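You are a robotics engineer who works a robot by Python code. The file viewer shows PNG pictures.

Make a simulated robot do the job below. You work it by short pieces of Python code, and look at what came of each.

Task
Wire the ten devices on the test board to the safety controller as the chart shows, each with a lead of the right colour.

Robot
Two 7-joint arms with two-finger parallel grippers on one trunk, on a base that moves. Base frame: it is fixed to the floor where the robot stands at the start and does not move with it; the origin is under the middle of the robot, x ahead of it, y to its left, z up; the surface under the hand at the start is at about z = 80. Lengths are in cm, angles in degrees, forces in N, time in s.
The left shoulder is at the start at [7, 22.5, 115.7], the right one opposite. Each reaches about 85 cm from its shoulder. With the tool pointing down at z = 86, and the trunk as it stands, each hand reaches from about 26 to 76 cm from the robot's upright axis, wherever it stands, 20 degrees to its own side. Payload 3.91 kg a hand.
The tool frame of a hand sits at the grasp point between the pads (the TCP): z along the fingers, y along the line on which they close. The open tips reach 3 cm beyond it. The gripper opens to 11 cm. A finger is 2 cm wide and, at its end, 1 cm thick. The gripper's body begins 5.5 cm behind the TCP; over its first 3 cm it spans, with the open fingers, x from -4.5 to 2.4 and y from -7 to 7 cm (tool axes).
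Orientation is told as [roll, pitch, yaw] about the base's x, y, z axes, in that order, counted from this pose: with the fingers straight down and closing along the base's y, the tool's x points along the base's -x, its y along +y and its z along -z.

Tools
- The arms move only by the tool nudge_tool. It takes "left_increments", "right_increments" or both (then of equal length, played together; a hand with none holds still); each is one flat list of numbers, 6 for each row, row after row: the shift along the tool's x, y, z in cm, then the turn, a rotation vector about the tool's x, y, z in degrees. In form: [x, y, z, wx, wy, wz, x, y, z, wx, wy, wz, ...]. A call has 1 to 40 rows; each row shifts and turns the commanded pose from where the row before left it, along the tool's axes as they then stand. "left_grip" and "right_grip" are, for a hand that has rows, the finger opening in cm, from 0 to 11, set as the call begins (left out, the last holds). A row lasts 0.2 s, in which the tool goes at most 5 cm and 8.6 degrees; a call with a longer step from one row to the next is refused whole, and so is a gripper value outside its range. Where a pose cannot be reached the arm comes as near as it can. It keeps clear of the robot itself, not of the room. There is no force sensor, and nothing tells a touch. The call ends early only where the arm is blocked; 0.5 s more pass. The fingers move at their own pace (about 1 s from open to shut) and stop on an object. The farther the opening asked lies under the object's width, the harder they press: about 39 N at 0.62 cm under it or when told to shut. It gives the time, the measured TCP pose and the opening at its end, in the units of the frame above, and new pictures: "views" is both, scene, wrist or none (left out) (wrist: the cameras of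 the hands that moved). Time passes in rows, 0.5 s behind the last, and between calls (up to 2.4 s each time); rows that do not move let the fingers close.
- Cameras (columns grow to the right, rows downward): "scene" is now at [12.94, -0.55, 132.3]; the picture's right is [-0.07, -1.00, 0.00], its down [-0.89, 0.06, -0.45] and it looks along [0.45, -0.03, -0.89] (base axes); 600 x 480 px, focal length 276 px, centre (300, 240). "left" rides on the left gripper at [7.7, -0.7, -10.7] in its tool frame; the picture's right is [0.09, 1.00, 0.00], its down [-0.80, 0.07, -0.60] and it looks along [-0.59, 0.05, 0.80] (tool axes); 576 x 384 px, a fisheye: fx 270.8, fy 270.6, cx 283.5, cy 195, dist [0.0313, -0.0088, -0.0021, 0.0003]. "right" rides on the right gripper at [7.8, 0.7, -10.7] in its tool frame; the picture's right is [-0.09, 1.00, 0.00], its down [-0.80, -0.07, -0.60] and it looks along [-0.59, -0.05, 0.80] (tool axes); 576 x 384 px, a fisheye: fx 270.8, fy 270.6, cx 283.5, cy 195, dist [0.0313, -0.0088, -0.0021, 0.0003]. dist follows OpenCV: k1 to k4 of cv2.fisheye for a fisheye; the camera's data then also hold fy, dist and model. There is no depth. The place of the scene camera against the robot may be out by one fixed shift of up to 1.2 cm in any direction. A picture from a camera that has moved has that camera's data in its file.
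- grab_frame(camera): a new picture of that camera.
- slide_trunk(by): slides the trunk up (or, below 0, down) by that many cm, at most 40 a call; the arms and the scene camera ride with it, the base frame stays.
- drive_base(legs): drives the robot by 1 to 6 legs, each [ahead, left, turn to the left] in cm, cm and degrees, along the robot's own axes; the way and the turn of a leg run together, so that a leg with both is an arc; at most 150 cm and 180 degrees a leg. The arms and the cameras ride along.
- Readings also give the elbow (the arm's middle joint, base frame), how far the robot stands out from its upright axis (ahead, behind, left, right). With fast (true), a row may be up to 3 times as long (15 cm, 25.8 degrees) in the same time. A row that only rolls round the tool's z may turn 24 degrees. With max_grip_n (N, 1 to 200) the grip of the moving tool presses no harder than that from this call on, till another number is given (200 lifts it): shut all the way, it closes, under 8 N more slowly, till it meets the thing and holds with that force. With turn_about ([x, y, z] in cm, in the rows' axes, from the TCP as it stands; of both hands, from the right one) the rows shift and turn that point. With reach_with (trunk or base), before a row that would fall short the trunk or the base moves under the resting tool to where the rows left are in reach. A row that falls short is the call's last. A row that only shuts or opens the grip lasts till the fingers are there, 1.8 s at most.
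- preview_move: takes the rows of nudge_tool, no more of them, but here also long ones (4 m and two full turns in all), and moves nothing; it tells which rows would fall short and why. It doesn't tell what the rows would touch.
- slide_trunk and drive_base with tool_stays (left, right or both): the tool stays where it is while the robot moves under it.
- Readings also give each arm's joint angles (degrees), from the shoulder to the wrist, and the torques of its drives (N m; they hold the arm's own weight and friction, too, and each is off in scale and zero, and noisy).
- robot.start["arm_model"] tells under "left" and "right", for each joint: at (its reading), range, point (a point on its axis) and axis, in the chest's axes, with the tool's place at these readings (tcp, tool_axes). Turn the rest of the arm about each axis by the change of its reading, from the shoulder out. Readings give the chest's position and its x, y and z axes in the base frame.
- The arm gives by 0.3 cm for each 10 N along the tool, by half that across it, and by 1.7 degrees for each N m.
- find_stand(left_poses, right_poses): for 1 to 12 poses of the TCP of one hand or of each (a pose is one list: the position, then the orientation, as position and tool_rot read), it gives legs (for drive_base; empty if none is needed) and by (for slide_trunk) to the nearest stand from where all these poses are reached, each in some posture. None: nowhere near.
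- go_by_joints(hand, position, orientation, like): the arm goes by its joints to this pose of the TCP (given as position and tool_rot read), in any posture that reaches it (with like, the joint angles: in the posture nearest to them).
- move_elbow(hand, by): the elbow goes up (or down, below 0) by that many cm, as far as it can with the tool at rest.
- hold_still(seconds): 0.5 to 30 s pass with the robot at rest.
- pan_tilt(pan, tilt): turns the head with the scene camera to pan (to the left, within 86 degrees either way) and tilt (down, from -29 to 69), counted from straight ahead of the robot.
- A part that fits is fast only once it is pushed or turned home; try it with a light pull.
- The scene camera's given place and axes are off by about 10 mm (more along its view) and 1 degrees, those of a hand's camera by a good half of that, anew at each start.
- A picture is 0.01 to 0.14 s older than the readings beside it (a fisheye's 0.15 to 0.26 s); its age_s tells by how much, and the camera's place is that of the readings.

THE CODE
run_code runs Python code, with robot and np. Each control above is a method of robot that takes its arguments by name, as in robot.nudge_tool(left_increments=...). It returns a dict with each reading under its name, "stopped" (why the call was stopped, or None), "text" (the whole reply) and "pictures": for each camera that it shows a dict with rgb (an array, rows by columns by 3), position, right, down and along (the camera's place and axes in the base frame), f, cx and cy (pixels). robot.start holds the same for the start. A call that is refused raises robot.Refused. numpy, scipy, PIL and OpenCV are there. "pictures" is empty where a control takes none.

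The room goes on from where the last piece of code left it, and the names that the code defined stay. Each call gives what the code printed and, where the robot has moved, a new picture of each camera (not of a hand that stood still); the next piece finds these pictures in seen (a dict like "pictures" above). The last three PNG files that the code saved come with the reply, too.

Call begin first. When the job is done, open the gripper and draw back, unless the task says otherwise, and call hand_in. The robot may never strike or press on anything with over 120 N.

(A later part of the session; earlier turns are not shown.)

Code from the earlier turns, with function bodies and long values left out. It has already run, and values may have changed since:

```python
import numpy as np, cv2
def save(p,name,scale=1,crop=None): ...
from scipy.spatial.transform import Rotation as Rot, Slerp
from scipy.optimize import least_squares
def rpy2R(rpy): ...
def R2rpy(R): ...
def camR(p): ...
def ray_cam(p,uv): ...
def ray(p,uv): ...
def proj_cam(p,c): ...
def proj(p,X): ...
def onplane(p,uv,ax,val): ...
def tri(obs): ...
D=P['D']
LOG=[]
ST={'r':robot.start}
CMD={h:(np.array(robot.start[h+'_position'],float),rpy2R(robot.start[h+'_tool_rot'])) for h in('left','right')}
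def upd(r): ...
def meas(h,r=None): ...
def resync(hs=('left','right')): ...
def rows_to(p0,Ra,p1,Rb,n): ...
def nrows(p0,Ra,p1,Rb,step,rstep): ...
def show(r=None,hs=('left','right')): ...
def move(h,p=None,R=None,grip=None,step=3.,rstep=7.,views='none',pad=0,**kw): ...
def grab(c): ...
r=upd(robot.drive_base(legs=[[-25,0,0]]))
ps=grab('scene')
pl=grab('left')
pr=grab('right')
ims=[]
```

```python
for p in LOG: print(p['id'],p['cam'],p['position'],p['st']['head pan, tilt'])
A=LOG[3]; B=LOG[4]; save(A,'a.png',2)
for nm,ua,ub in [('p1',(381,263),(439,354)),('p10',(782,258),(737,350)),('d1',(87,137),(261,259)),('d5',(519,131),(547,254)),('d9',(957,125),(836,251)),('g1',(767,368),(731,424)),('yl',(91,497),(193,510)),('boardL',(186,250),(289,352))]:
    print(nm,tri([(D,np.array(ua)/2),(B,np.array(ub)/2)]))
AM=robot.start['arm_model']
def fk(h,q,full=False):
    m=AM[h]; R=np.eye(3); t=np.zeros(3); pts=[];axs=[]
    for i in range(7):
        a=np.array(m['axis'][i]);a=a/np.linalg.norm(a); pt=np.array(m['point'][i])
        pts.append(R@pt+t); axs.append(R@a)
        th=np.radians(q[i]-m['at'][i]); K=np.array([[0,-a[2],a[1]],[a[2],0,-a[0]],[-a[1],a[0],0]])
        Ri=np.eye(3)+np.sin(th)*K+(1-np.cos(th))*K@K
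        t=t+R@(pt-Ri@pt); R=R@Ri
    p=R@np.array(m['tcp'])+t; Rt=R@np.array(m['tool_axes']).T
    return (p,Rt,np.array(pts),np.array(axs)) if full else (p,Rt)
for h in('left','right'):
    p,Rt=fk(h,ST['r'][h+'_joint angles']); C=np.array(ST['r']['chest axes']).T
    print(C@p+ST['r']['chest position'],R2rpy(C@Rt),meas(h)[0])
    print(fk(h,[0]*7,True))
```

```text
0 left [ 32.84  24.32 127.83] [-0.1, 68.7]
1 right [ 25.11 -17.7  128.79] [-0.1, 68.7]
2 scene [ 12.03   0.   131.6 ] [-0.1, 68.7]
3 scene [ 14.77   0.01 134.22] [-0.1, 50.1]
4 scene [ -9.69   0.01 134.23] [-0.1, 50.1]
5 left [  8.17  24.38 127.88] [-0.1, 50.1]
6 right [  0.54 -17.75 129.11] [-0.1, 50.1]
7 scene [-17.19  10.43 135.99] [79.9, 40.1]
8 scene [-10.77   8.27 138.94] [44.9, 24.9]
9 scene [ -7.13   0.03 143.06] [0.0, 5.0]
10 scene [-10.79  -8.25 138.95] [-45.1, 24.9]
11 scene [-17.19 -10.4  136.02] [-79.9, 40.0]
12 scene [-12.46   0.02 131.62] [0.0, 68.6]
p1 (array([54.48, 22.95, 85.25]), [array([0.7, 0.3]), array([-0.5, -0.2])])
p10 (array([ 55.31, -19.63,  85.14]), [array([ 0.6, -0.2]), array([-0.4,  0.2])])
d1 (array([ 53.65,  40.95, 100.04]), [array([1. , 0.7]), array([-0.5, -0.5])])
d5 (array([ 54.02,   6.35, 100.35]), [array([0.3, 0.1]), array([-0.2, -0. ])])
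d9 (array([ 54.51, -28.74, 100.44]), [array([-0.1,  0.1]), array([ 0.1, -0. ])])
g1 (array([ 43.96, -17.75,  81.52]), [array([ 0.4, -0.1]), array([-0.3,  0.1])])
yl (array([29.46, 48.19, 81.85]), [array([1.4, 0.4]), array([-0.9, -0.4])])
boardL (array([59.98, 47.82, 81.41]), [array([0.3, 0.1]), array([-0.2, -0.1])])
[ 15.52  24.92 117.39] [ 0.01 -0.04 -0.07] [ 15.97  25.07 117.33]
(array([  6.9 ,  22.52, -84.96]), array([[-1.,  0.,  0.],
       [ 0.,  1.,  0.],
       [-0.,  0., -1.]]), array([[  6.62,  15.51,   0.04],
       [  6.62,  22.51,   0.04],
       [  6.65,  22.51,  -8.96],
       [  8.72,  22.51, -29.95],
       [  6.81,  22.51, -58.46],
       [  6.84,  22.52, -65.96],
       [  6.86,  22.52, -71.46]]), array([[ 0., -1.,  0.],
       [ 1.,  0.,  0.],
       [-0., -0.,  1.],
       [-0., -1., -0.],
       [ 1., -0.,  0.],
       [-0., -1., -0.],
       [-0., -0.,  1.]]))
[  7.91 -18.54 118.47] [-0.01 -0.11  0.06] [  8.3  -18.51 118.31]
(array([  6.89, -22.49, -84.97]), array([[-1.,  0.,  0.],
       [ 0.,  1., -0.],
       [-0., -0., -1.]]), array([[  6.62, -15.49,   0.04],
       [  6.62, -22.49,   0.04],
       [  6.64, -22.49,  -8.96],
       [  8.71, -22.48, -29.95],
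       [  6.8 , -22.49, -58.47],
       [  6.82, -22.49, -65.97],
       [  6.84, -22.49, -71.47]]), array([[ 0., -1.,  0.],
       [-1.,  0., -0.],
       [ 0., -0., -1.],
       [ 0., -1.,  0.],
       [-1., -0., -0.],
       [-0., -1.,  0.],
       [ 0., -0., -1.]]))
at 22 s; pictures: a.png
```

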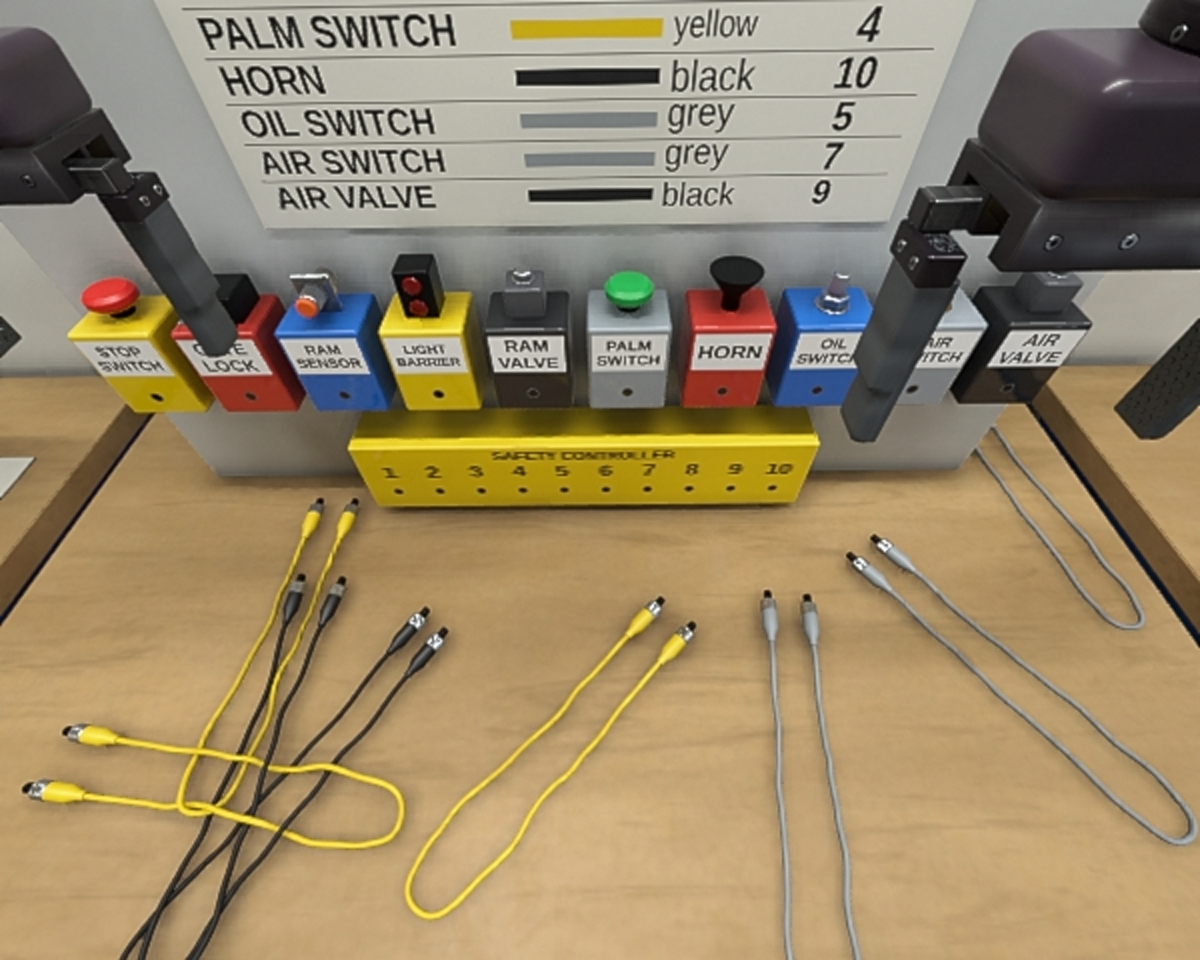

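```python
RNG={h:np.array(AM[h]['range']) for h in AM}
def ik(h,p,R,q0,it=60):
    q=np.array(q0,float); lo,hi=RNG[h].T
    for _ in range(it):
        pp,Rt,pts,axs=fk(h,q,True)
        e=np.r_[p-pp,20*Rot.from_matrix(R@Rt.T).as_rotvec()]
        if np.linalg.norm(e)<0.02: return q,True
        J=np.vstack([np.cross(axs,pp-pts).T,20*axs.T])
        dq=J.T@np.linalg.solve(J@J.T+4*np.eye(6),e)
        dq=np.degrees(dq); m=np.abs(dq).max()
        if m>20: dq*=20/m
        q=np.clip(q+dq,lo,hi)
    return q,False
def margin(h,q): 
    lo,hi=RNG[h].T; return np.minimum(q-lo,hi-q).min()
rng=np.random.default_rng(0)
def chest(r=None):
    r=r or ST['r']; return np.array(r['chest position']),np.array(r['chest axes']).T
def iks(h,p,R,ch=None,n=40):
    c,C=chest() if ch is None else (np.array(ch,float),np.eye(3))
    if np.ndim(R)==1: R=rpy2R(R)
    pc=C.T@(np.array(p,float)-c); Rc=C.T@R; lo,hi=RNG[h].T; out=[]
    for _ in range(n):
        q,ok=ik(h,pc,Rc,lo+(hi-lo)*(0.1+0.8*rng.random(7)))
        if ok: out.append((margin(h,q),q,C@fk(h,q,True)[2][3]+c))
    out.sort(key=lambda a:-a[0]); return out
def pr(o,k=5):
    for m,q,e in o[:k]: print('  m%.0f'%m,np.round(q),np.round(e))
for ch in ([-15,0,115],[-15,0,130],[-15,0,140]):
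    for pit in (-30,):
        print(ch,pit); 
        for p in ([50,-10,86],[50,-20,101],[35,-20,82]):
            print(p); pr(iks('right',p,[0,pit,0],ch),3)
print(rpy2R([0,-30,0]))
```

```text
[-15, 0, 115] -30
[50, -10, 86]
  m27 [  96.   22. -110.   77.  -56.  -15.  145.] [ 20. -32. 117.]
  m25 [ 40.   7. -20.  76. -59. -79.  77.] [ 12. -25.  94.]
  m25 [ 33.   2. -17.  82. -27. -84.  44.] [ 10. -23.  91.]
[50, -20, 101]
  m11 [  42.   -1.   -3.   92.   -1. -104.    4.] [ 13. -22.  94.]
  m11 [  42.   -3.    2.   91.  -16. -104.   14.] [ 13. -21.  94.]
  m11 [  42.   -3.    2.   91.  -16. -104.   14.] [ 13. -21.  94.]
[35, -20, 82]
  m26 [ -2.   5. -10. 118.  19. -85.  -8.] [ -7. -25.  85.]
  m26 [ -3.   4.  -8. 118.   8. -85.   0.] [ -8. -24.  85.]
  m26 [ -3.   3.  -4. 118.  -7. -85.  12.] [ -8. -24.  85.]
[-15, 0, 130] -30
[50, -10, 86]
  m42 [ 51.  19. -64.  61. -41. -46.  94.] [ 15. -31. 113.]
  m41 [ 47.  18. -57.  62. -39. -49.  87.] [ 14. -30. 111.]
  m41 [ 57.  20. -74.  61. -43. -41. 103.] [ 16. -31. 115.]
[50, -20, 101]
  m32 [  96.   36. -111.   82.  -52.  -14.  135.] [ 17. -39. 132.]
  m27 [ 29.   4.  -1.  85. -35. -84.  36.] [  8. -24. 105.]
  m25 [ 28.   2.  -2.  87. -21. -84.  22.] [  7. -23. 104.]
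[35, -20, 82]
  m47 [ 36.  49. -71.  97. -31. -46. 100.] [  5. -44. 114.]
  m47 [ 26.  47. -58.  97. -30. -49.  91.] [  2. -43. 111.]
  m47 [ 22.  45. -53.  97. -30. -50.  87.] [  1. -43. 110.]
[-15, 0, 140] -30
[50, -10, 86]
  m33 [ 51.  10. -77.  39. -27. -31.  91.] [ 15. -26. 122.]
  m33 [ 52.  10. -80.  39. -27. -30.  94.] [ 15. -26. 122.]
  m33 [ 52.  10. -80.  39. -27. -30.  94.] [ 15. -26. 122.]
[50, -20, 101]
  m39 [ 28.  16. -16.  75. -36. -65.  50.] [  7. -30. 115.]
  m37 [ 27.  14. -15.  75. -34. -66.  47.] [  7. -29. 115.]
  m37 [ 36.  24. -30.  73. -47. -57.  72.] [  9. -34. 118.]
[35, -20, 82]
  m63 [ 31.  40. -75.  78. -13. -39.  87.] [  4. -40. 119.]
  m62 [ 29.  39. -73.  78. -13. -39.  85.] [  4. -40. 119.]
  m62 [ 29.  39. -72.  78. -13. -39.  85.] [  4. -40. 119.]
[[-0.87  0.    0.5 ]
 [ 0.    1.    0.  ]
 [-0.5   0.   -0.87]]
at 22 s; pictures: none, as the robot has not moved
```

```python
def move(h,p=None,R=None,grip=None,step=3.,rstep=7.,views='none',pad=0,quiet=False,**kw):
    p0,Ra=CMD[h]
    p1=p0 if p is None else np.array(p,float)
    Rb=Ra if R is None else (rpy2R(R) if np.ndim(R)==1 else R)
    n=nrows(p0,Ra,p1,Rb,step,rstep)
    rows=rows_to(p0,Ra,p1,Rb,n)+[0.]*6*pad
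    while rows:
        a={h+'_increments':[float(x) for x in rows[:240]],'views':views if len(rows)<=240 else 'none'}; rows=rows[240:]
        if grip is not None: a[h+'_grip']=float(grip)
        r=upd(robot.nudge_tool(**a,**kw))
        odd=[l for l in r['text'].split('\n') if ('reach' in l or 'short' in l or 'block' in l or 'back' in l)]
        if r['stopped'] or odd:
            print('STOPPED',r['stopped'],odd); resync([h]); raise RuntimeError('move stopped')
    CMD[h]=(p1,Rb)
    pm,Rm=meas(h)
    e=np.linalg.norm(pm-p1); er=np.degrees(Rot.from_matrix(Rm.T@Rb).magnitude())
    if (e>0.5 or er>1.5) and not quiet: print('  dev',h,pm-p1,round(er,1))
    return r
def gj(h,p,rpy,like=None):
    if like is None: like=iks(h,p,rpy)[0][1]
    r=upd(robot.go_by_joints(hand=h,position=[float(x) for x in p],orientation=[float(x) for x in rpy],like=[float(x) for x in like]))
    if r['stopped']: print(r['text']); resync([h])
    else: CMD[h]=(np.array(p,float),rpy2R(rpy))
    return r
upd(robot.slide_trunk(by=17)); resync(); show()
for h,s in(('left',1),('right',-1)):
    o=iks(h,[22,28*s,115],[0,-30,0]); pr(o,4)
print(onplane(B,np.array([250,286])/2,2,80.5),onplane(B,np.array([960,277])/2,2,80.5))
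print('wall R corner',tri([(B,np.array([962,278])/2),(A,np.array([1030,366])/2)]))
print('board top',onplane(LOG[9],(100,215),0,60.5),onplane(LOG[9],(488,213),0,60.5))
```

```text
left [15.91, 25.09, 134.13] [0.0, 0.3, 0.1] w 11.0 q [169.4, 34.7, -141.9, 107.5, -84.7, 56.2, 135.4]
right [8.35, -18.41, 135.28] [-0.1, 0.1, 0.2] w 10.99 q [0.9, 146.5, 44.7, 121.9, -75.0, 66.7, 156.3]
  m13 [-27. 116.  31. 131. -59.  -7. 148.] [ -9.  49. 145.]
  m12 [-16. 130.  14. 132. -44.  -3. 152.] [-10.  45. 151.]
  m6 [106.  75. -95. 129. -78. -14. 143.] [ -8.  51. 135.]
  m1 [ 88.  74. -75. 128. -83. -16. 142.] [ -7.  51. 133.]
  m12 [ 126.   73. -117.  129.  -72.  -12.  144.] [ -9. -51. 138.]
  m9 [ 117.   74. -106.  129.  -75.  -13.  143.] [ -8. -51. 137.]
  m8 [ 113.   75. -102.  129.  -76.  -13.  143.] [ -8. -51. 136.]
  m1 [ 87.  74. -74. 128. -83. -16. 142.] [ -8. -51. 133.]
[80.11 62.32 80.5 ] [ 82.95 -65.67  80.5 ]
wall R corner (array([ 80.46, -64.31,  81.7 ]), [array([-0.2,  0.1]), array([ 0.3, -0.1])])
board top [ 60.5   48.77 143.03] [ 60.5  -45.75 143.53]
at 24 s; pictures: scene, right, left
```

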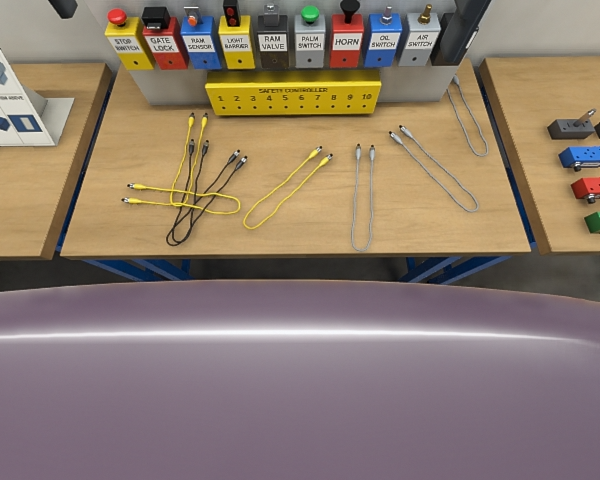

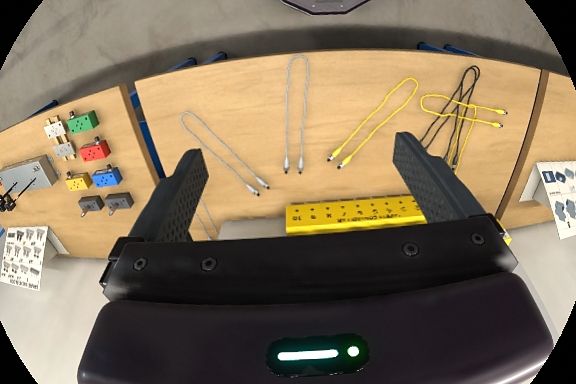

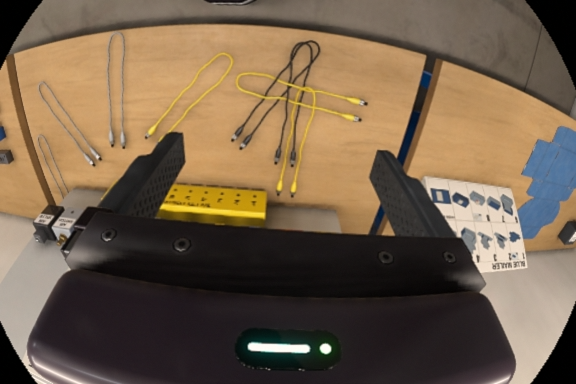

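```python
for h,s in(('left',1),('right',-1)):
    o=iks(h,[28,25*s,103],[0,-30,0]); pr(o,6)
```

```text
m24 [  5.   2.  -2. 116.  27. -91. -24.] [-13.  23. 103.]
  m24 [  6.   3.  -4. 116.  32. -91. -28.] [-12.  24. 103.]
  m24 [  6.   3.  -4. 116.  33. -91. -28.] [-12.  24. 103.]
  m23 [  6.   3.  -5. 115.  36. -92. -30.] [-12.  24. 103.]
  m22 [  8.   6.  -9. 114.  51. -93. -40.] [-11.  25. 103.]
  m22 [  4.  -1.   2. 117.  12. -91. -14.] [-13.  22. 103.]
  m25 [ 106.   58. -122.  114.  -51.  -23.  139.] [ -1. -47. 136.]
  m23 [  6.   3.  -5. 115.  38. -92. -32.] [-12. -24. 103.]
  m22 [  8.   6.  -8. 114.  50. -93. -40.] [-11. -25. 103.]
  m22 [ 10.   7. -11. 113.  59. -93. -46.] [-10. -26. 104.]
  m21 [ 10.   8. -12. 113.  63. -94. -49.] [-10. -26. 104.]
  m20 [ 11.   8. -12. 112.  64. -94. -50.] [-10. -26. 104.]
at 24 s; pictures: none, as the robot has not moved
```

```python
QN=[30,40,-70,95,-25,-50,90]
r=gj('right',[26,-25,100],[0,-30,0],QN); print(r['text'][:200])
r=gj('left',[26,25,100],[0,-30,0],QN); show()
upd(robot.pan_tilt(pan=0,tilt=50))
pl=grab('left'); prr=grab('right'); save(pl,'b.png',2); save(prr,'c.png',2)
```

```text
time_s: 28.7
left_position: [15.92, 24.93, 134.34]
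left_tool_rot: [0.0, 0.2, 0.1]
left_width: 11.0
left_joint angles: [169.5, 34.9, -141.9, 108.0, -84.3, 56.0, 135.9]
left_joint torques: [13.32, -3.03
left [26.08, 24.83, 100.0] [-0.2, -29.8, -0.2] w 11.0 q [58.8, 64.7, -71.7, 115.3, -61.4, -36.3, 126.5]
right [26.08, -24.95, 99.94] [0.3, -29.8, -0.3] w 10.99 q [57.3, 64.4, -70.0, 115.3, -61.9, -37.0, 126.7]
at 35 s; pictures: scene, right, left, b.png, c.png
```

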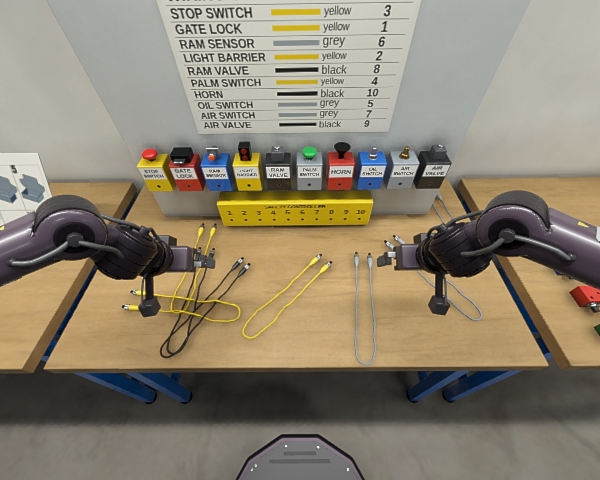

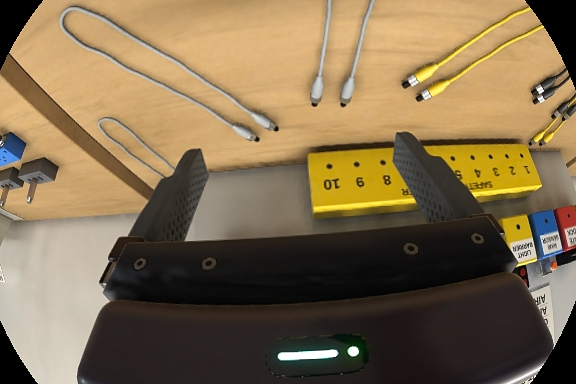

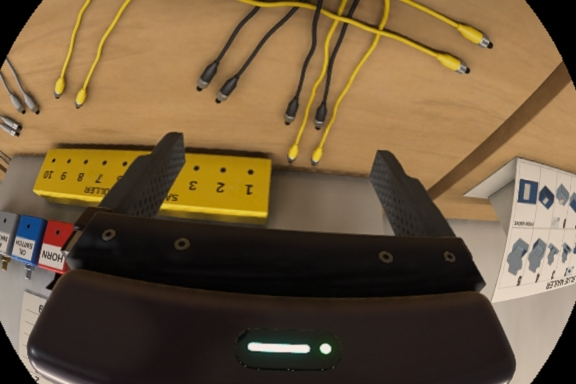

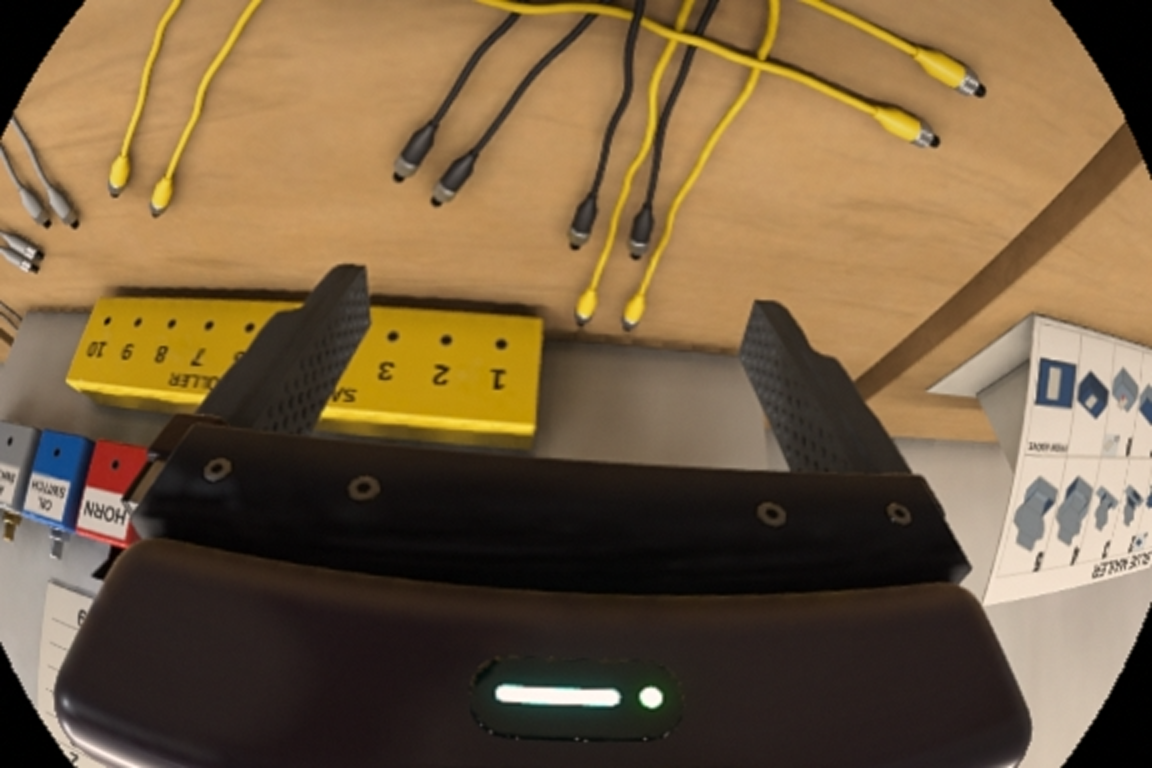

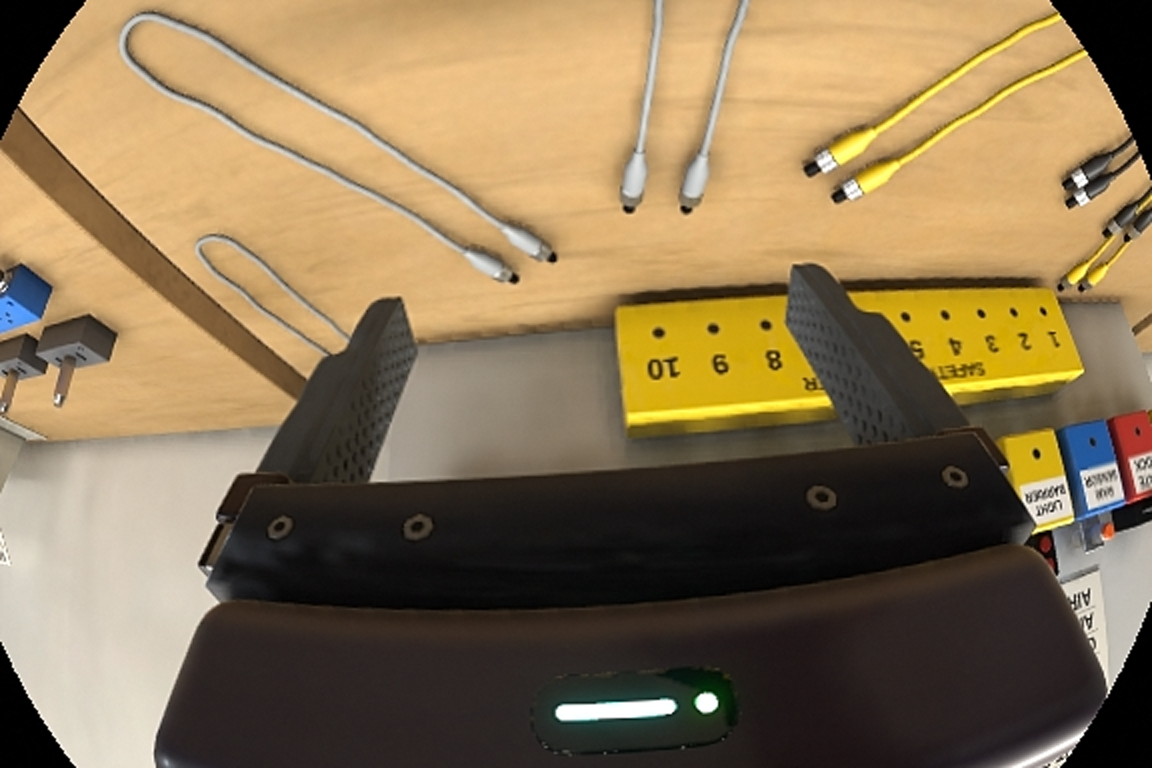

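```python
upd(robot.drive_base(legs=[[10,0,0]])); resync(); show(); print(ST['r']['robot x, y, heading'])
move('left',[34,25,100],[0,-30,0])
move('right',[44,-15,92],[0,-30,0],pad=1); show()
p=grab('right'); save(p,'a.png',4,(144,40,432,260))
```

```text
left [36.11, 24.96, 100.06] [-0.2, -29.9, 0.3] w 11.0 q [58.7, 64.7, -71.7, 115.4, -61.4, -36.8, 127.0]
right [36.01, -24.98, 100.05] [0.3, -29.8, -0.3] w 10.99 q [57.3, 64.5, -70.0, 115.3, -61.9, -37.0, 126.7]
[-14.3, -0.17, -0.1]
left [33.81, 25.1, 100.04] [-0.3, -29.9, 0.3] w 11.0 q [57.3, 67.5, -71.7, 119.6, -60.8, -37.7, 128.2]
right [43.95, -15.06, 91.98] [-0.1, -30.2, -0.2] w 10.99 q [56.9, 38.3, -76.6, 88.6, -51.2, -43.8, 118.2]
at 40 s; pictures: scene, right, left, a.png
```

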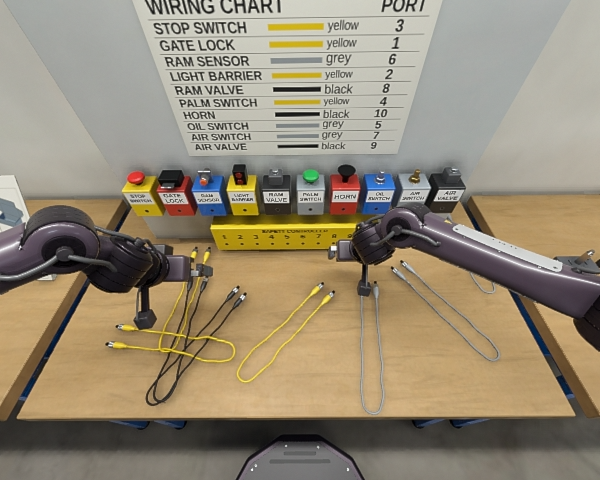

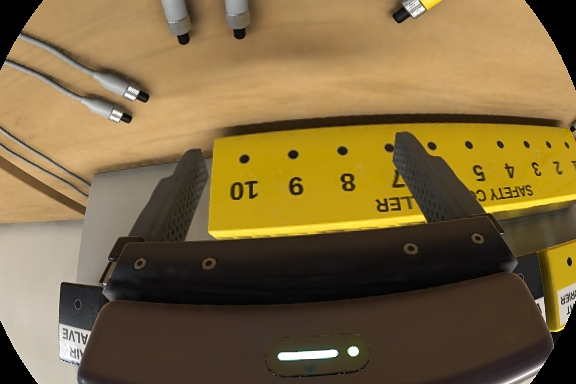

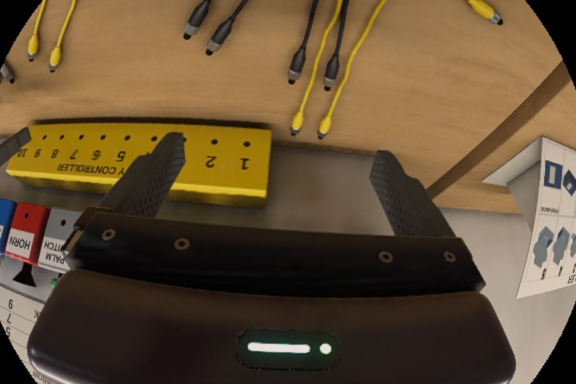

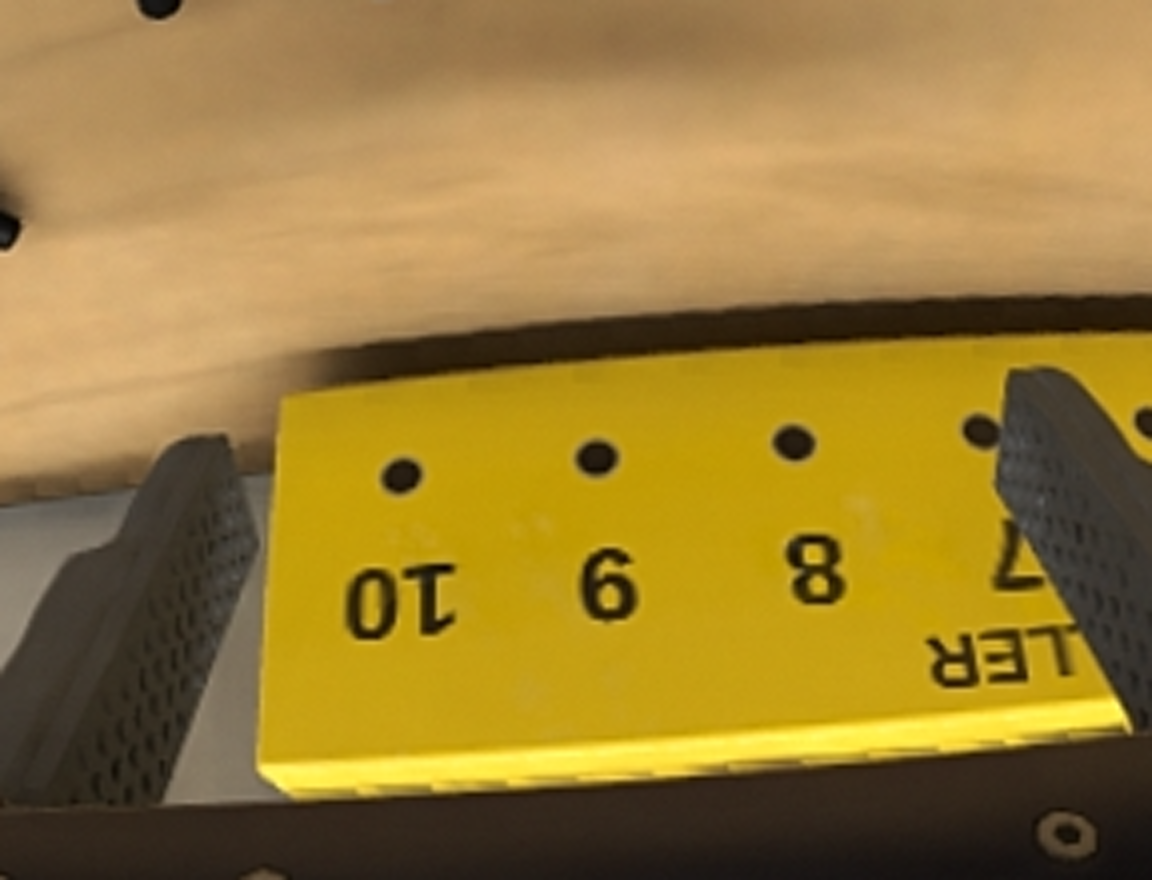

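```python
def grab(c):
    r=robot.grab_frame(camera=c); p=r['pictures'][c]; p['cam']=c; p['st']={k:v for k,v in ST['r'].items() if k not in('pictures','text')}
    if c in CMD: p['cmd']=CMD[c]
    LOG.append(p); p['id']=len(LOG)-1; return p
CAL=[p]
poses=[([46,-10,88.5],[0,-30,0]),([42,-4,90],[0,-45,10]),([40,-20,95],[0,-35,25]),([44,-25,104],[0,-30,0]),([40,-32,106],[0,-45,-15]),([44,-10,104],[0,-35,0]),([36,-10,108],[15,-40,10]),([34,-15,96],[-15,-50,0])]
for pp,o in poses:
    move('right',pp,o,pad=2); CAL.append(grab('right'))
move('right',[34,-28,100],[0,-30,0])
for pp,o in [([44,15,92],[0,-30,0])]+poses:
    pp=[pp[0],abs(pp[1])+2,pp[2]]; o=[-o[0],o[1],-o[2]]
    move('left',pp,o,pad=2); CAL.append(grab('left'))
move('left',[34,28,100],[0,-30,0])
def mosaic(ims,nc):
    ims=list(ims)
    while len(ims)%nc: ims.append(np.zeros_like(ims[0]))
    return np.vstack([np.hstack(ims[i:i+nc]) for i in range(0,len(ims),nc)])
save(mosaic([c['rgb'] for c in CAL[:9]],3),'a.png'); save(mosaic([c['rgb'] for c in CAL[9:]],3),'b.png')
```

```text
at 75 s; pictures: scene, right, left, a.png, b.png
```

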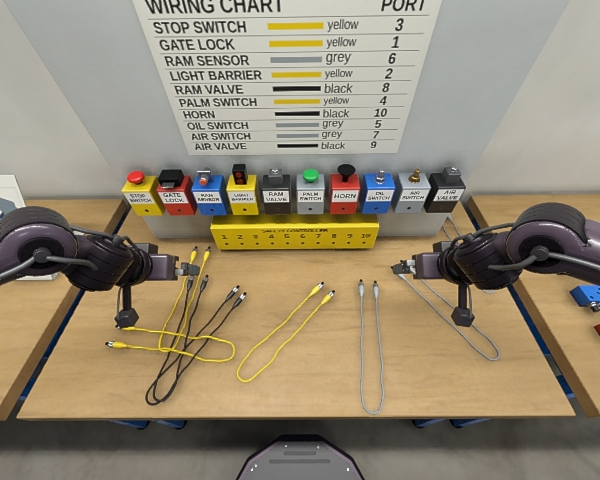

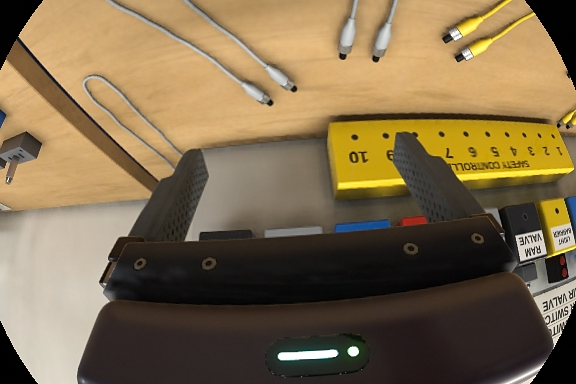

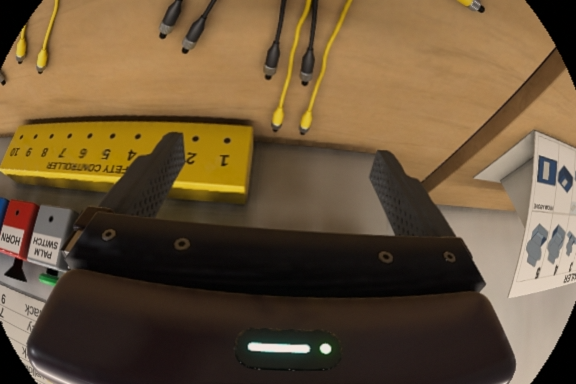

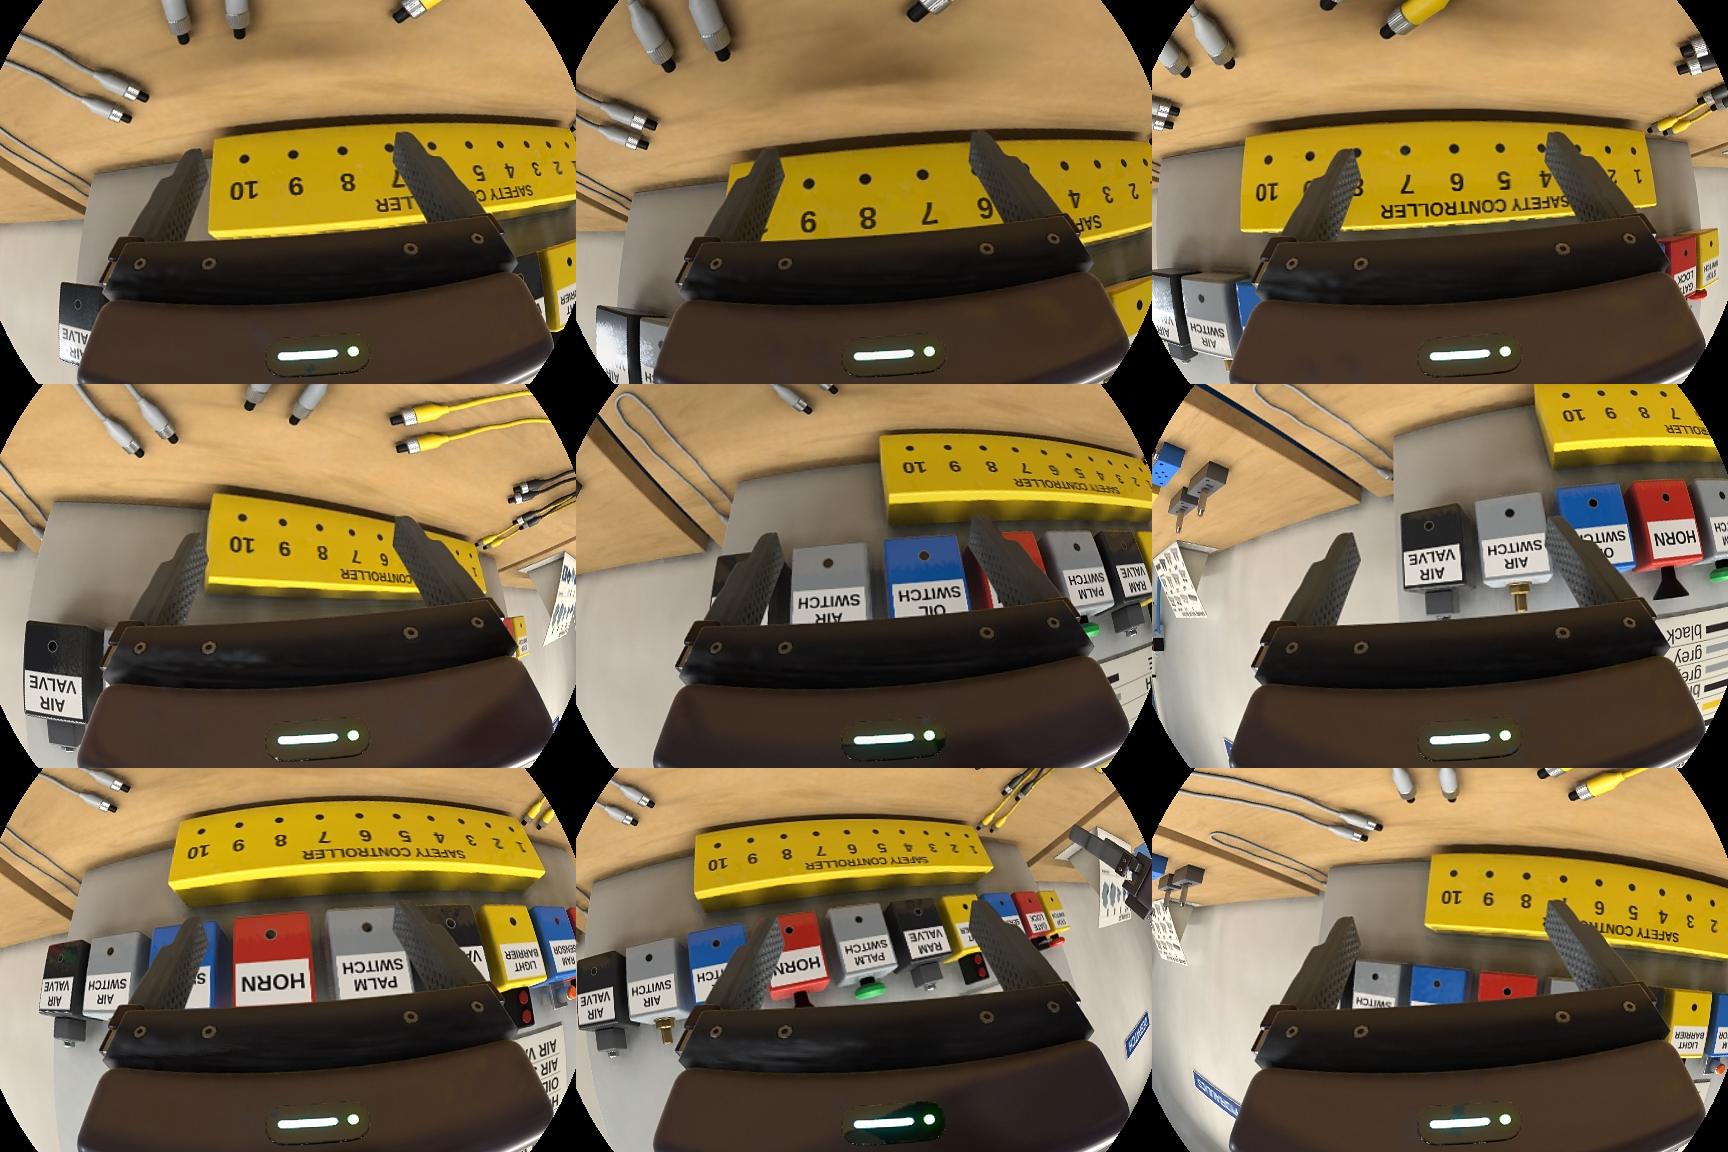

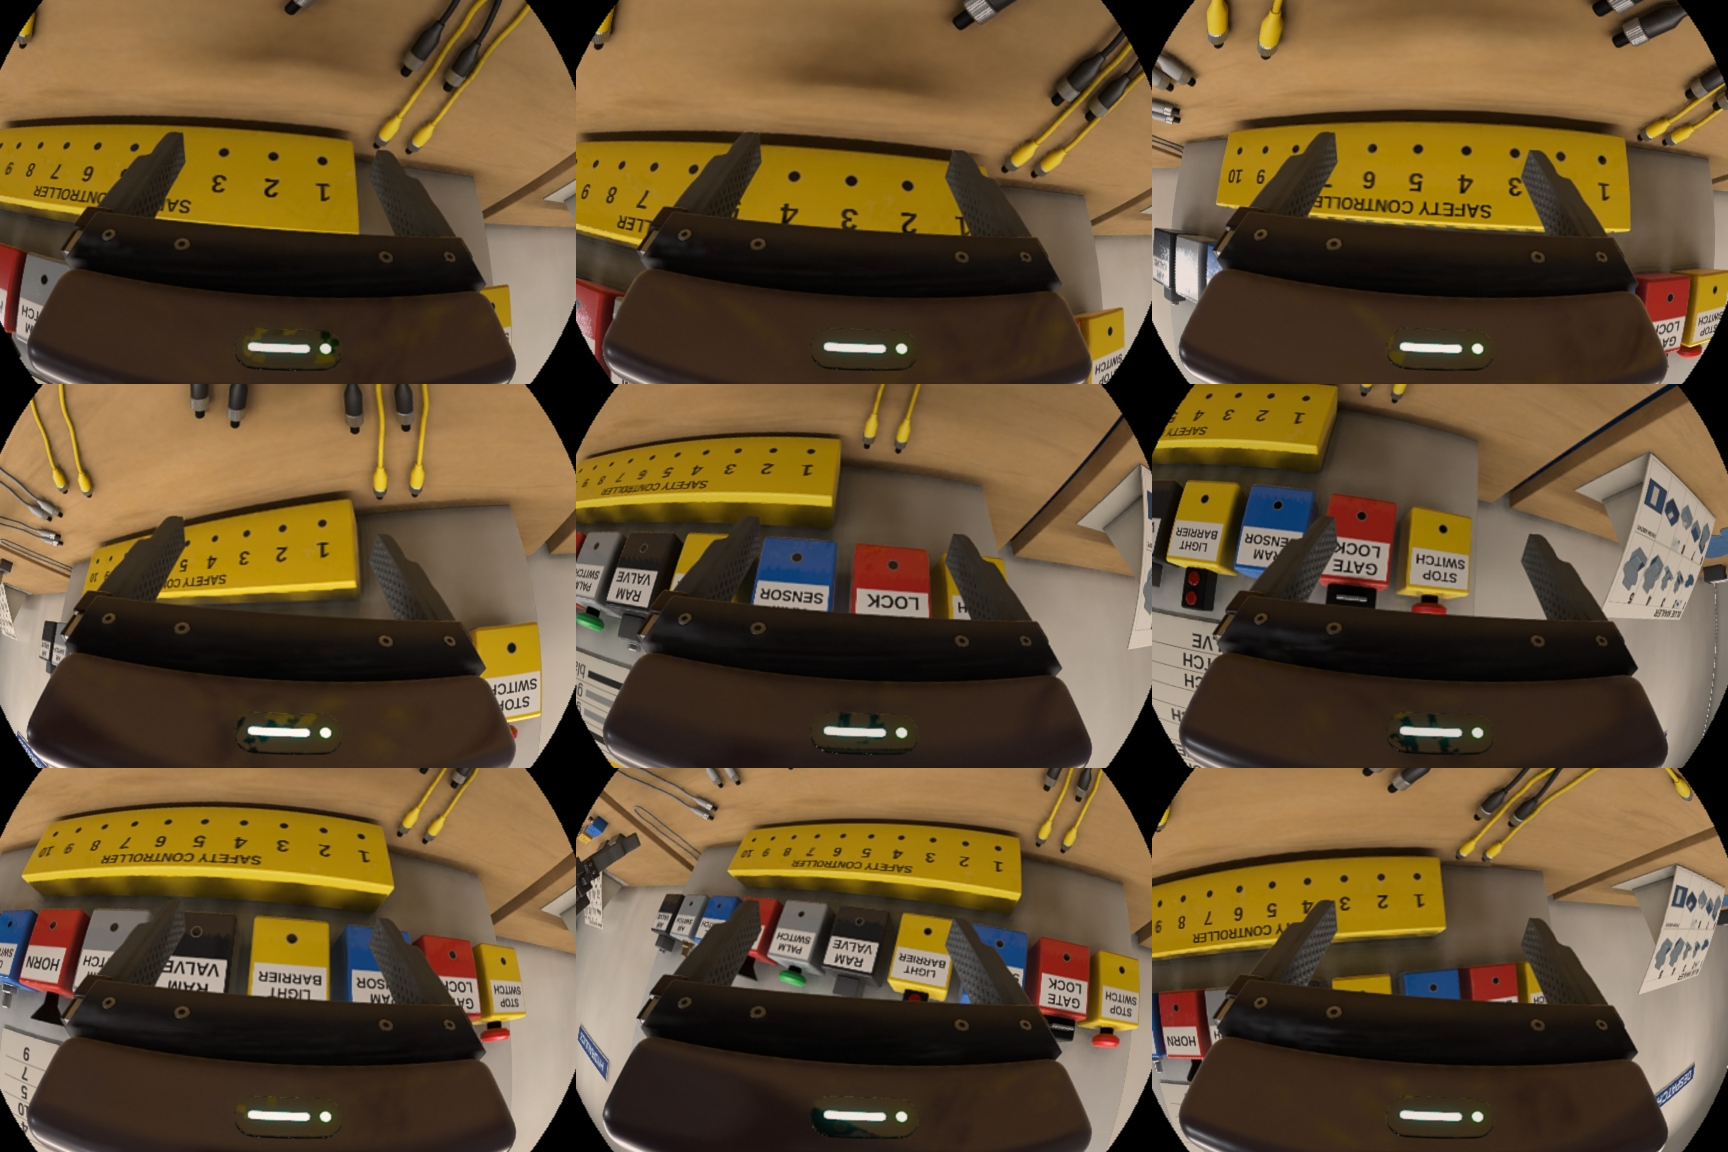

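```python
from scipy import ndimage as ndi
# hand-eye corrections: camera-frame translation (cm) and rotvec (rad)
HE={'left':np.zeros(6),'right':np.zeros(6),'scene':np.zeros(6)}
def corr(p,he=None,dv=None):
    he=HE[p['cam']] if he is None else he
    R=camR(p); q={k:p[k] for k in ('f','cx','cy','fy','dist','rgb') if k in p}
    pos=np.asarray(p['position'],float)+R@he[:3]; R=R@Rot.from_rotvec(he[3:6]).as_matrix()
    if dv is not None: pos=pos+dv[:3]; R=Rot.from_rotvec(dv[3:]).as_matrix()@R
    q.update(position=pos,right=R[:,0],down=R[:,1],along=R[:,2]); return q
def sockets(b):
    # b: x0,y0,yaw, zport, pitchport, zdev, pitchdev, dxdev, dydev
    x0,y0,a,zp,sp,zd,sd,dx,dy=b; n=np.array([np.cos(a),np.sin(a),0]); t=np.array([-np.sin(a),np.cos(a),0]); o=np.array([x0,y0,0])
    k=4.5-np.arange(10)
    return np.vstack([o+np.outer(k*sp,t)+[0,0,zp],o+n*dx+np.outer(k*sd+dy,t)+[0,0,zd]])
man=[(0,9,244,159),(0,8,293,154),(0,7,342,150),(1,8,233,183),(1,7,289,178),(1,6,346,174),(2,9,116,160),(2,6,253,150),(2,4,348,148),(2,0,482,151),(3,9,242,133),(4,18,252,179),(4,17,348,172),(5,19,277,142),(5,18,358,129),(5,9,422,11),(6,16,270,166),(6,15,366,159),(6,9,201,63),(6,0,515,58),(7,16,213,162),(7,18,77,196),(8,9,301,105),(8,17,285,215),
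(9,0,322,160),(9,2,223,152),(10,3,218,176),(10,1,331,185),(11,0,450,160),(11,5,220,148),(12,0,322,139),(12,10,511,264),(13,12,220,173),(13,11,317,181),(14,10,291,145),(14,11,209,132),(15,13,292,170),(15,0,361,68),(15,9,53,66),(16,13,356,161),(16,10,546,202),(17,0,265,108),(17,11,343,213)]
obs=[(CAL[i],j,np.array([u,v],float)) for i,j,u,v in man]
BP=np.array([54.5,1.6,0,84.5,4.75,99.7,8.8,0,0])
def ba(obs,cams=('left','right'),sig=0.3,pv=True,verbose=True):
    global BP
    ids=sorted({o[0]['id'] for o in obs}); ix={k:i for i,k in enumerate(ids)}
    grp={k:[o for o in obs if o[0]['id']==k] for k in ids}
    nb=9; nc=len(cams)
    x0=np.r_[BP,np.concatenate([HE[c] for c in cams]),np.zeros(6*len(ids) if pv else 0)]
    def f(x,raw=False):
        S=sockets(x[:nb]); res=[]
        for k in ids:
            p=grp[k][0][0]; ci=cams.index(p['cam'])
            dv=x[nb+6*nc+6*ix[k]:nb+6*nc+6*ix[k]+6] if pv else None
            q=corr(p,x[nb+6*ci:nb+6*ci+6],dv)
            res.append((proj(q,S[[o[1] for o in grp[k]]])-np.array([o[2] for o in grp[k]])).ravel()/sig)
        if raw: return np.concatenate(res)*sig
        for ci in range(nc): res.append(x[nb+6*ci:nb+6*ci+6]/np.r_[[0.6]*3,[0.012]*3])
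        if pv: res.append((x[nb+6*nc:].reshape(-1,6)/np.r_[[0.08]*3,[0.002]*3]).ravel())
        return np.concatenate(res)
    s=least_squares(f,x0,loss='soft_l1',f_scale=2.0,x_scale='jac'); x=s.x
    BP=x[:nb].copy()
    for ci,c in enumerate(cams): HE[c]=x[nb+6*ci:nb+6*ci+6].copy()
    rr=f(x,True)
    if verbose:
        print('rms px',rr.std(),'n',len(rr)//2); print('BP',BP.round(4).tolist())
        for c in cams: print(c,HE[c][:3],np.degrees(HE[c][3:]))
        if pv: 
            dv=x[nb+6*nc:].reshape(-1,6); print('view sd',dv[:,:3].std(0),np.degrees(dv[:,3:].std(0)))
    return s,ids
ba(obs,sig=0.7);
```

```text
rms px 0.9339880123112082 n 43
BP [53.6803, 0.5952, 0.0033, 84.5257, 4.6028, 98.6452, 8.6114, 0.1143, -0.0383]
left [-0.31  0.26  0.25] [-0.27  1.09 -0.34]
right [-0.5 -0.1  0.3] [-1.83 -1.32  0.36]
view sd [0.03 0.07 0.05] [0.06 0.05 0.04]
at 75 s; pictures: none, as the robot has not moved
```

```python
def rectify(q,o,e1,e2,half,res):
    n1=int(half[0]/res); n2=int(half[1]/res)
    a,b=np.meshgrid(np.arange(-n1,n1+1)*res,np.arange(-n2,n2+1)*res)
    X=o+a[...,None]*e1+b[...,None]*e2; uv=proj(q,X).astype(np.float32)
    return cv2.remap(q['rgb'],uv[...,0],uv[...,1],cv2.INTER_CUBIC),uv,X
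def axes_board():
    a=BP[2]; return np.array([np.cos(a),np.sin(a),0]),np.array([-np.sin(a),np.cos(a),0]),np.array([0,0,1.])
def find_hole(q,X,search=0.35,res=0.04):
    n,t,z=axes_board(); half=0.9+search
    im,uv,XX=rectify(q,X,-t,-z,(half,half),res)
    H,W=q['rgb'].shape[:2]
    if uv[...,0].min()<2 or uv[...,0].max()>W-3 or uv[...,1].min()<2 or uv[...,1].max()>H-3: return None
    g=im.astype(np.float32).max(2)
    m=int(0.9/res); a,b=np.meshgrid(np.arange(-m,m+1)*res,np.arange(-m,m+1)*res); r=np.hypot(a,b)
    best=None
    for T in (1/(1+np.exp(-(r-0.44)/0.05)), 0.3/(1+np.exp(-(r-0.44)/0.05))+np.exp(-((r-0.5)/0.09)**2)):
        c=cv2.matchTemplate(g,T.astype(np.float32),cv2.TM_CCOEFF_NORMED)
        i,j=np.unravel_index(c.argmax(),c.shape)
        if i in(0,c.shape[0]-1) or j in(0,c.shape[1]-1): continue
        di=0.5*(c[i-1,j]-c[i+1,j])/(c[i-1,j]-2*c[i,j]+c[i+1,j]); dj=0.5*(c[i,j-1]-c[i,j+1])/(c[i,j-1]-2*c[i,j]+c[i,j+1])
        Y=X-t*(j+dj-(c.shape[1]-1)/2)*res-z*(i+di-(c.shape[0]-1)/2)*res
        if best is None or c[i,j]>best[1]: best=(proj(q,Y),c[i,j],Y,im)
    return best
def detect(p,search=0.5,thr=0.85):
    q=corr(p); S=sockets(BP); out=[]
    for j,X in enumerate(S):
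        c=(X-q['position'])@camR(q)
        if c[2]/np.linalg.norm(c)<0.55: continue
        b=find_hole(q,X,search)
        if b is not None and b[1]>thr: out.append((p,j,b[0]))
    return out
obs=sum([detect(p) for p in CAL],[])
print(len(obs),np.bincount([o[1] for o in obs]))
s,ids=ba(obs,sig=0.2)
obs=sum([detect(p,0.3) for p in CAL],[]); s,ids=ba(obs,sig=0.2)
print(sockets(BP))
```

```text
160 [ 9 11 10  9 11 13 12 13 14 11  4  7  4  5  1  7  6  5  6  2]
rms px 0.06489038211057004 n 160
BP [53.8192, 0.6205, 0.0031, 84.5382, 4.5998, 98.753, 8.6024, -0.0111, 0.003]
left [-0.1   0.57  0.27] [ 0.18  0.8  -0.43]
right [-0.83  0.4   0.45] [-0.96 -0.44  0.38]
view sd [0.04 0.07 0.05] [0.07 0.07 0.08]
rms px 0.05922434596355747 n 176
BP [53.7794, 0.6192, 0.0027, 84.5441, 4.5978, 98.7482, 8.5975, -0.0068, 0.0042]
left [-0.1   0.57  0.26] [ 0.2   0.77 -0.43]
right [-0.82  0.36  0.41] [-1.01 -0.42  0.38]
view sd [0.04 0.08 0.05] [0.07 0.04 0.07]
[[ 53.72  21.31  84.54]
 [ 53.74  16.71  84.54]
 [ 53.75  12.11  84.54]
 [ 53.76   7.52  84.54]
 [ 53.77   2.92  84.54]
 [ 53.79  -1.68  84.54]
 [ 53.8   -6.28  84.54]
 [ 53.81 -10.88  84.54]
 [ 53.82 -15.47  84.54]
 [ 53.83 -20.07  84.54]
 [ 53.67  39.31  98.75]
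 [ 53.69  30.71  98.75]
 [ 53.72  22.12  98.75]
 [ 53.74  13.52  98.75]
 [ 53.76   4.92  98.75]
 [ 53.78  -3.68  98.75]
 [ 53.81 -12.27  98.75]
 [ 53.83 -20.87  98.75]
 [ 53.85 -29.47  98.75]
 [ 53.88 -38.07  98.75]]
at 75 s; pictures: none, as the robot has not moved
```

```python
def T(obs_): return tri([(corr(p),np.array(uv,float)) for p,uv in obs_])
sc=[LOG[i] for i in (2,3,4,9,12)]+[grab('scene')]
man=[(LOG[3],0,399/2,491/2),(LOG[3],9,772/2,487/2),(LOG[3],10,157/2,397/2),(LOG[3],19,1007/2,387/2),(LOG[4],0,439/2,354/2),(LOG[4],9,737/2,350/2),(LOG[4],10,261/2,259/2),(LOG[4],18,836/2,251/2),(LOG[9],0,207,462),(LOG[9],9,384,461),(LOG[9],10,126,404),(LOG[9],19,465,403),(LOG[2],0,190,131),(LOG[2],9,391,129),(LOG[2],10,43,68),(LOG[2],19,533,62)]
S=sockets(BP)
def fs(he,ob): return np.r_[np.concatenate([proj(corr(p,he),S[j])-uv for p,j,uv in ob])/0.4,he/np.r_[[1.2]*3,[0.02]*3]]
ob=[(p,j,np.array([u,v])-0.25) for p,j,u,v in man]
HE['scene']=least_squares(fs,np.zeros(6),args=(ob,)).x
ob=sum([detect(p,0.6,0.8) for p in sc],[]); s=least_squares(fs,HE['scene'],args=(ob,),loss='soft_l1'); HE['scene']=s.x
print(len(ob),(s.fun[:-6]*0.4).std(),s.x[:3],np.degrees(s.x[3:]))
print('grey tip',T([(CAL[0],(183,41)),(CAL[1],(93,67)),(CAL[3],(249,23))]))
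print('grey tip2',T([(CAL[0],(240,35)),(CAL[1],(148,57)),(CAL[3],(294,37))]))
print('board R foot',T([(CAL[0],(93,174)),(CAL[3],(57,109)),(CAL[5],(242,53))]))
print('board L foot',T([(CAL[12],(508,121)),(CAL[14],(325,56)),(CAL[9],(471,177))]))
for ch in ([-5,-30,132.6],[-2,-30,132.6]):
    for o in ([0,-30,60],[0,-20,70],[0,-30,90]):
        print(ch,o); pr(iks('right',[69,-55,105],o,ch),3)
```

```text
102 0.3100564472559937 [1.43 0.11 1.63] [-0.63 -0.33  0.47]
grey tip (array([ 42.55, -22.27,  80.83]), [array([ 1.3, -2.2]), array([-0.7,  1.8]), array([-0.8,  0.3])])
grey tip2 (array([ 43.07, -18.25,  80.76]), [array([ 1. , -1.5]), array([-0.7,  0.2]), array([-0.8,  1. ])])
board R foot (array([ 59.75, -45.05,  80.01]), [array([ 1.1, -2.6]), array([-2.4,  6.5]), array([-0.3, -3.1])])
board L foot (array([59.93, 46.34, 80.11]), [array([ 0.4, -0.2]), array([-0.9,  0.7]), array([ 0.4, -0.8])])
[-5, -30, 132.6] [0, -30, 60]
  m24 [ 64.   1.  33.  32.  -6. -86. -71.] [ 29. -54. 121.]
  m18 [  74.    0.   37.   20.   35.  -79. -110.] [ 31. -54. 126.]
  m17 [  74.    0.   38.   19.   36.  -78. -111.] [ 31. -54. 126.]
[-5, -30, 132.6] [0, -20, 70]
[-5, -30, 132.6] [0, -30, 90]
[-2, -30, 132.6] [0, -30, 60]
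  m31 [  93.   26. -116.   37.  -49.   41.   58.] [ 32. -64. 133.]
  m25 [ 59.   2.  36.  40. -45. -90. -38.] [ 31. -55. 119.]
  m25 [  95.   26. -122.   41.  -43.   43.   64.] [ 32. -64. 134.]
[-2, -30, 132.6] [0, -20, 70]
  m23 [ 65.   5.  26.  30. -38. -92. -49.] [ 32. -56. 122.]
  m22 [  68.   -1.   20.   28.   40.  -91. -117.] [ 33. -52. 123.]
  m21 [  63.   -1.   20.   36.   23.  -94. -101.] [ 32. -53. 121.]
[-2, -30, 132.6] [0, -30, 90]
at 75 s; pictures: none, as the robot has not moved
```

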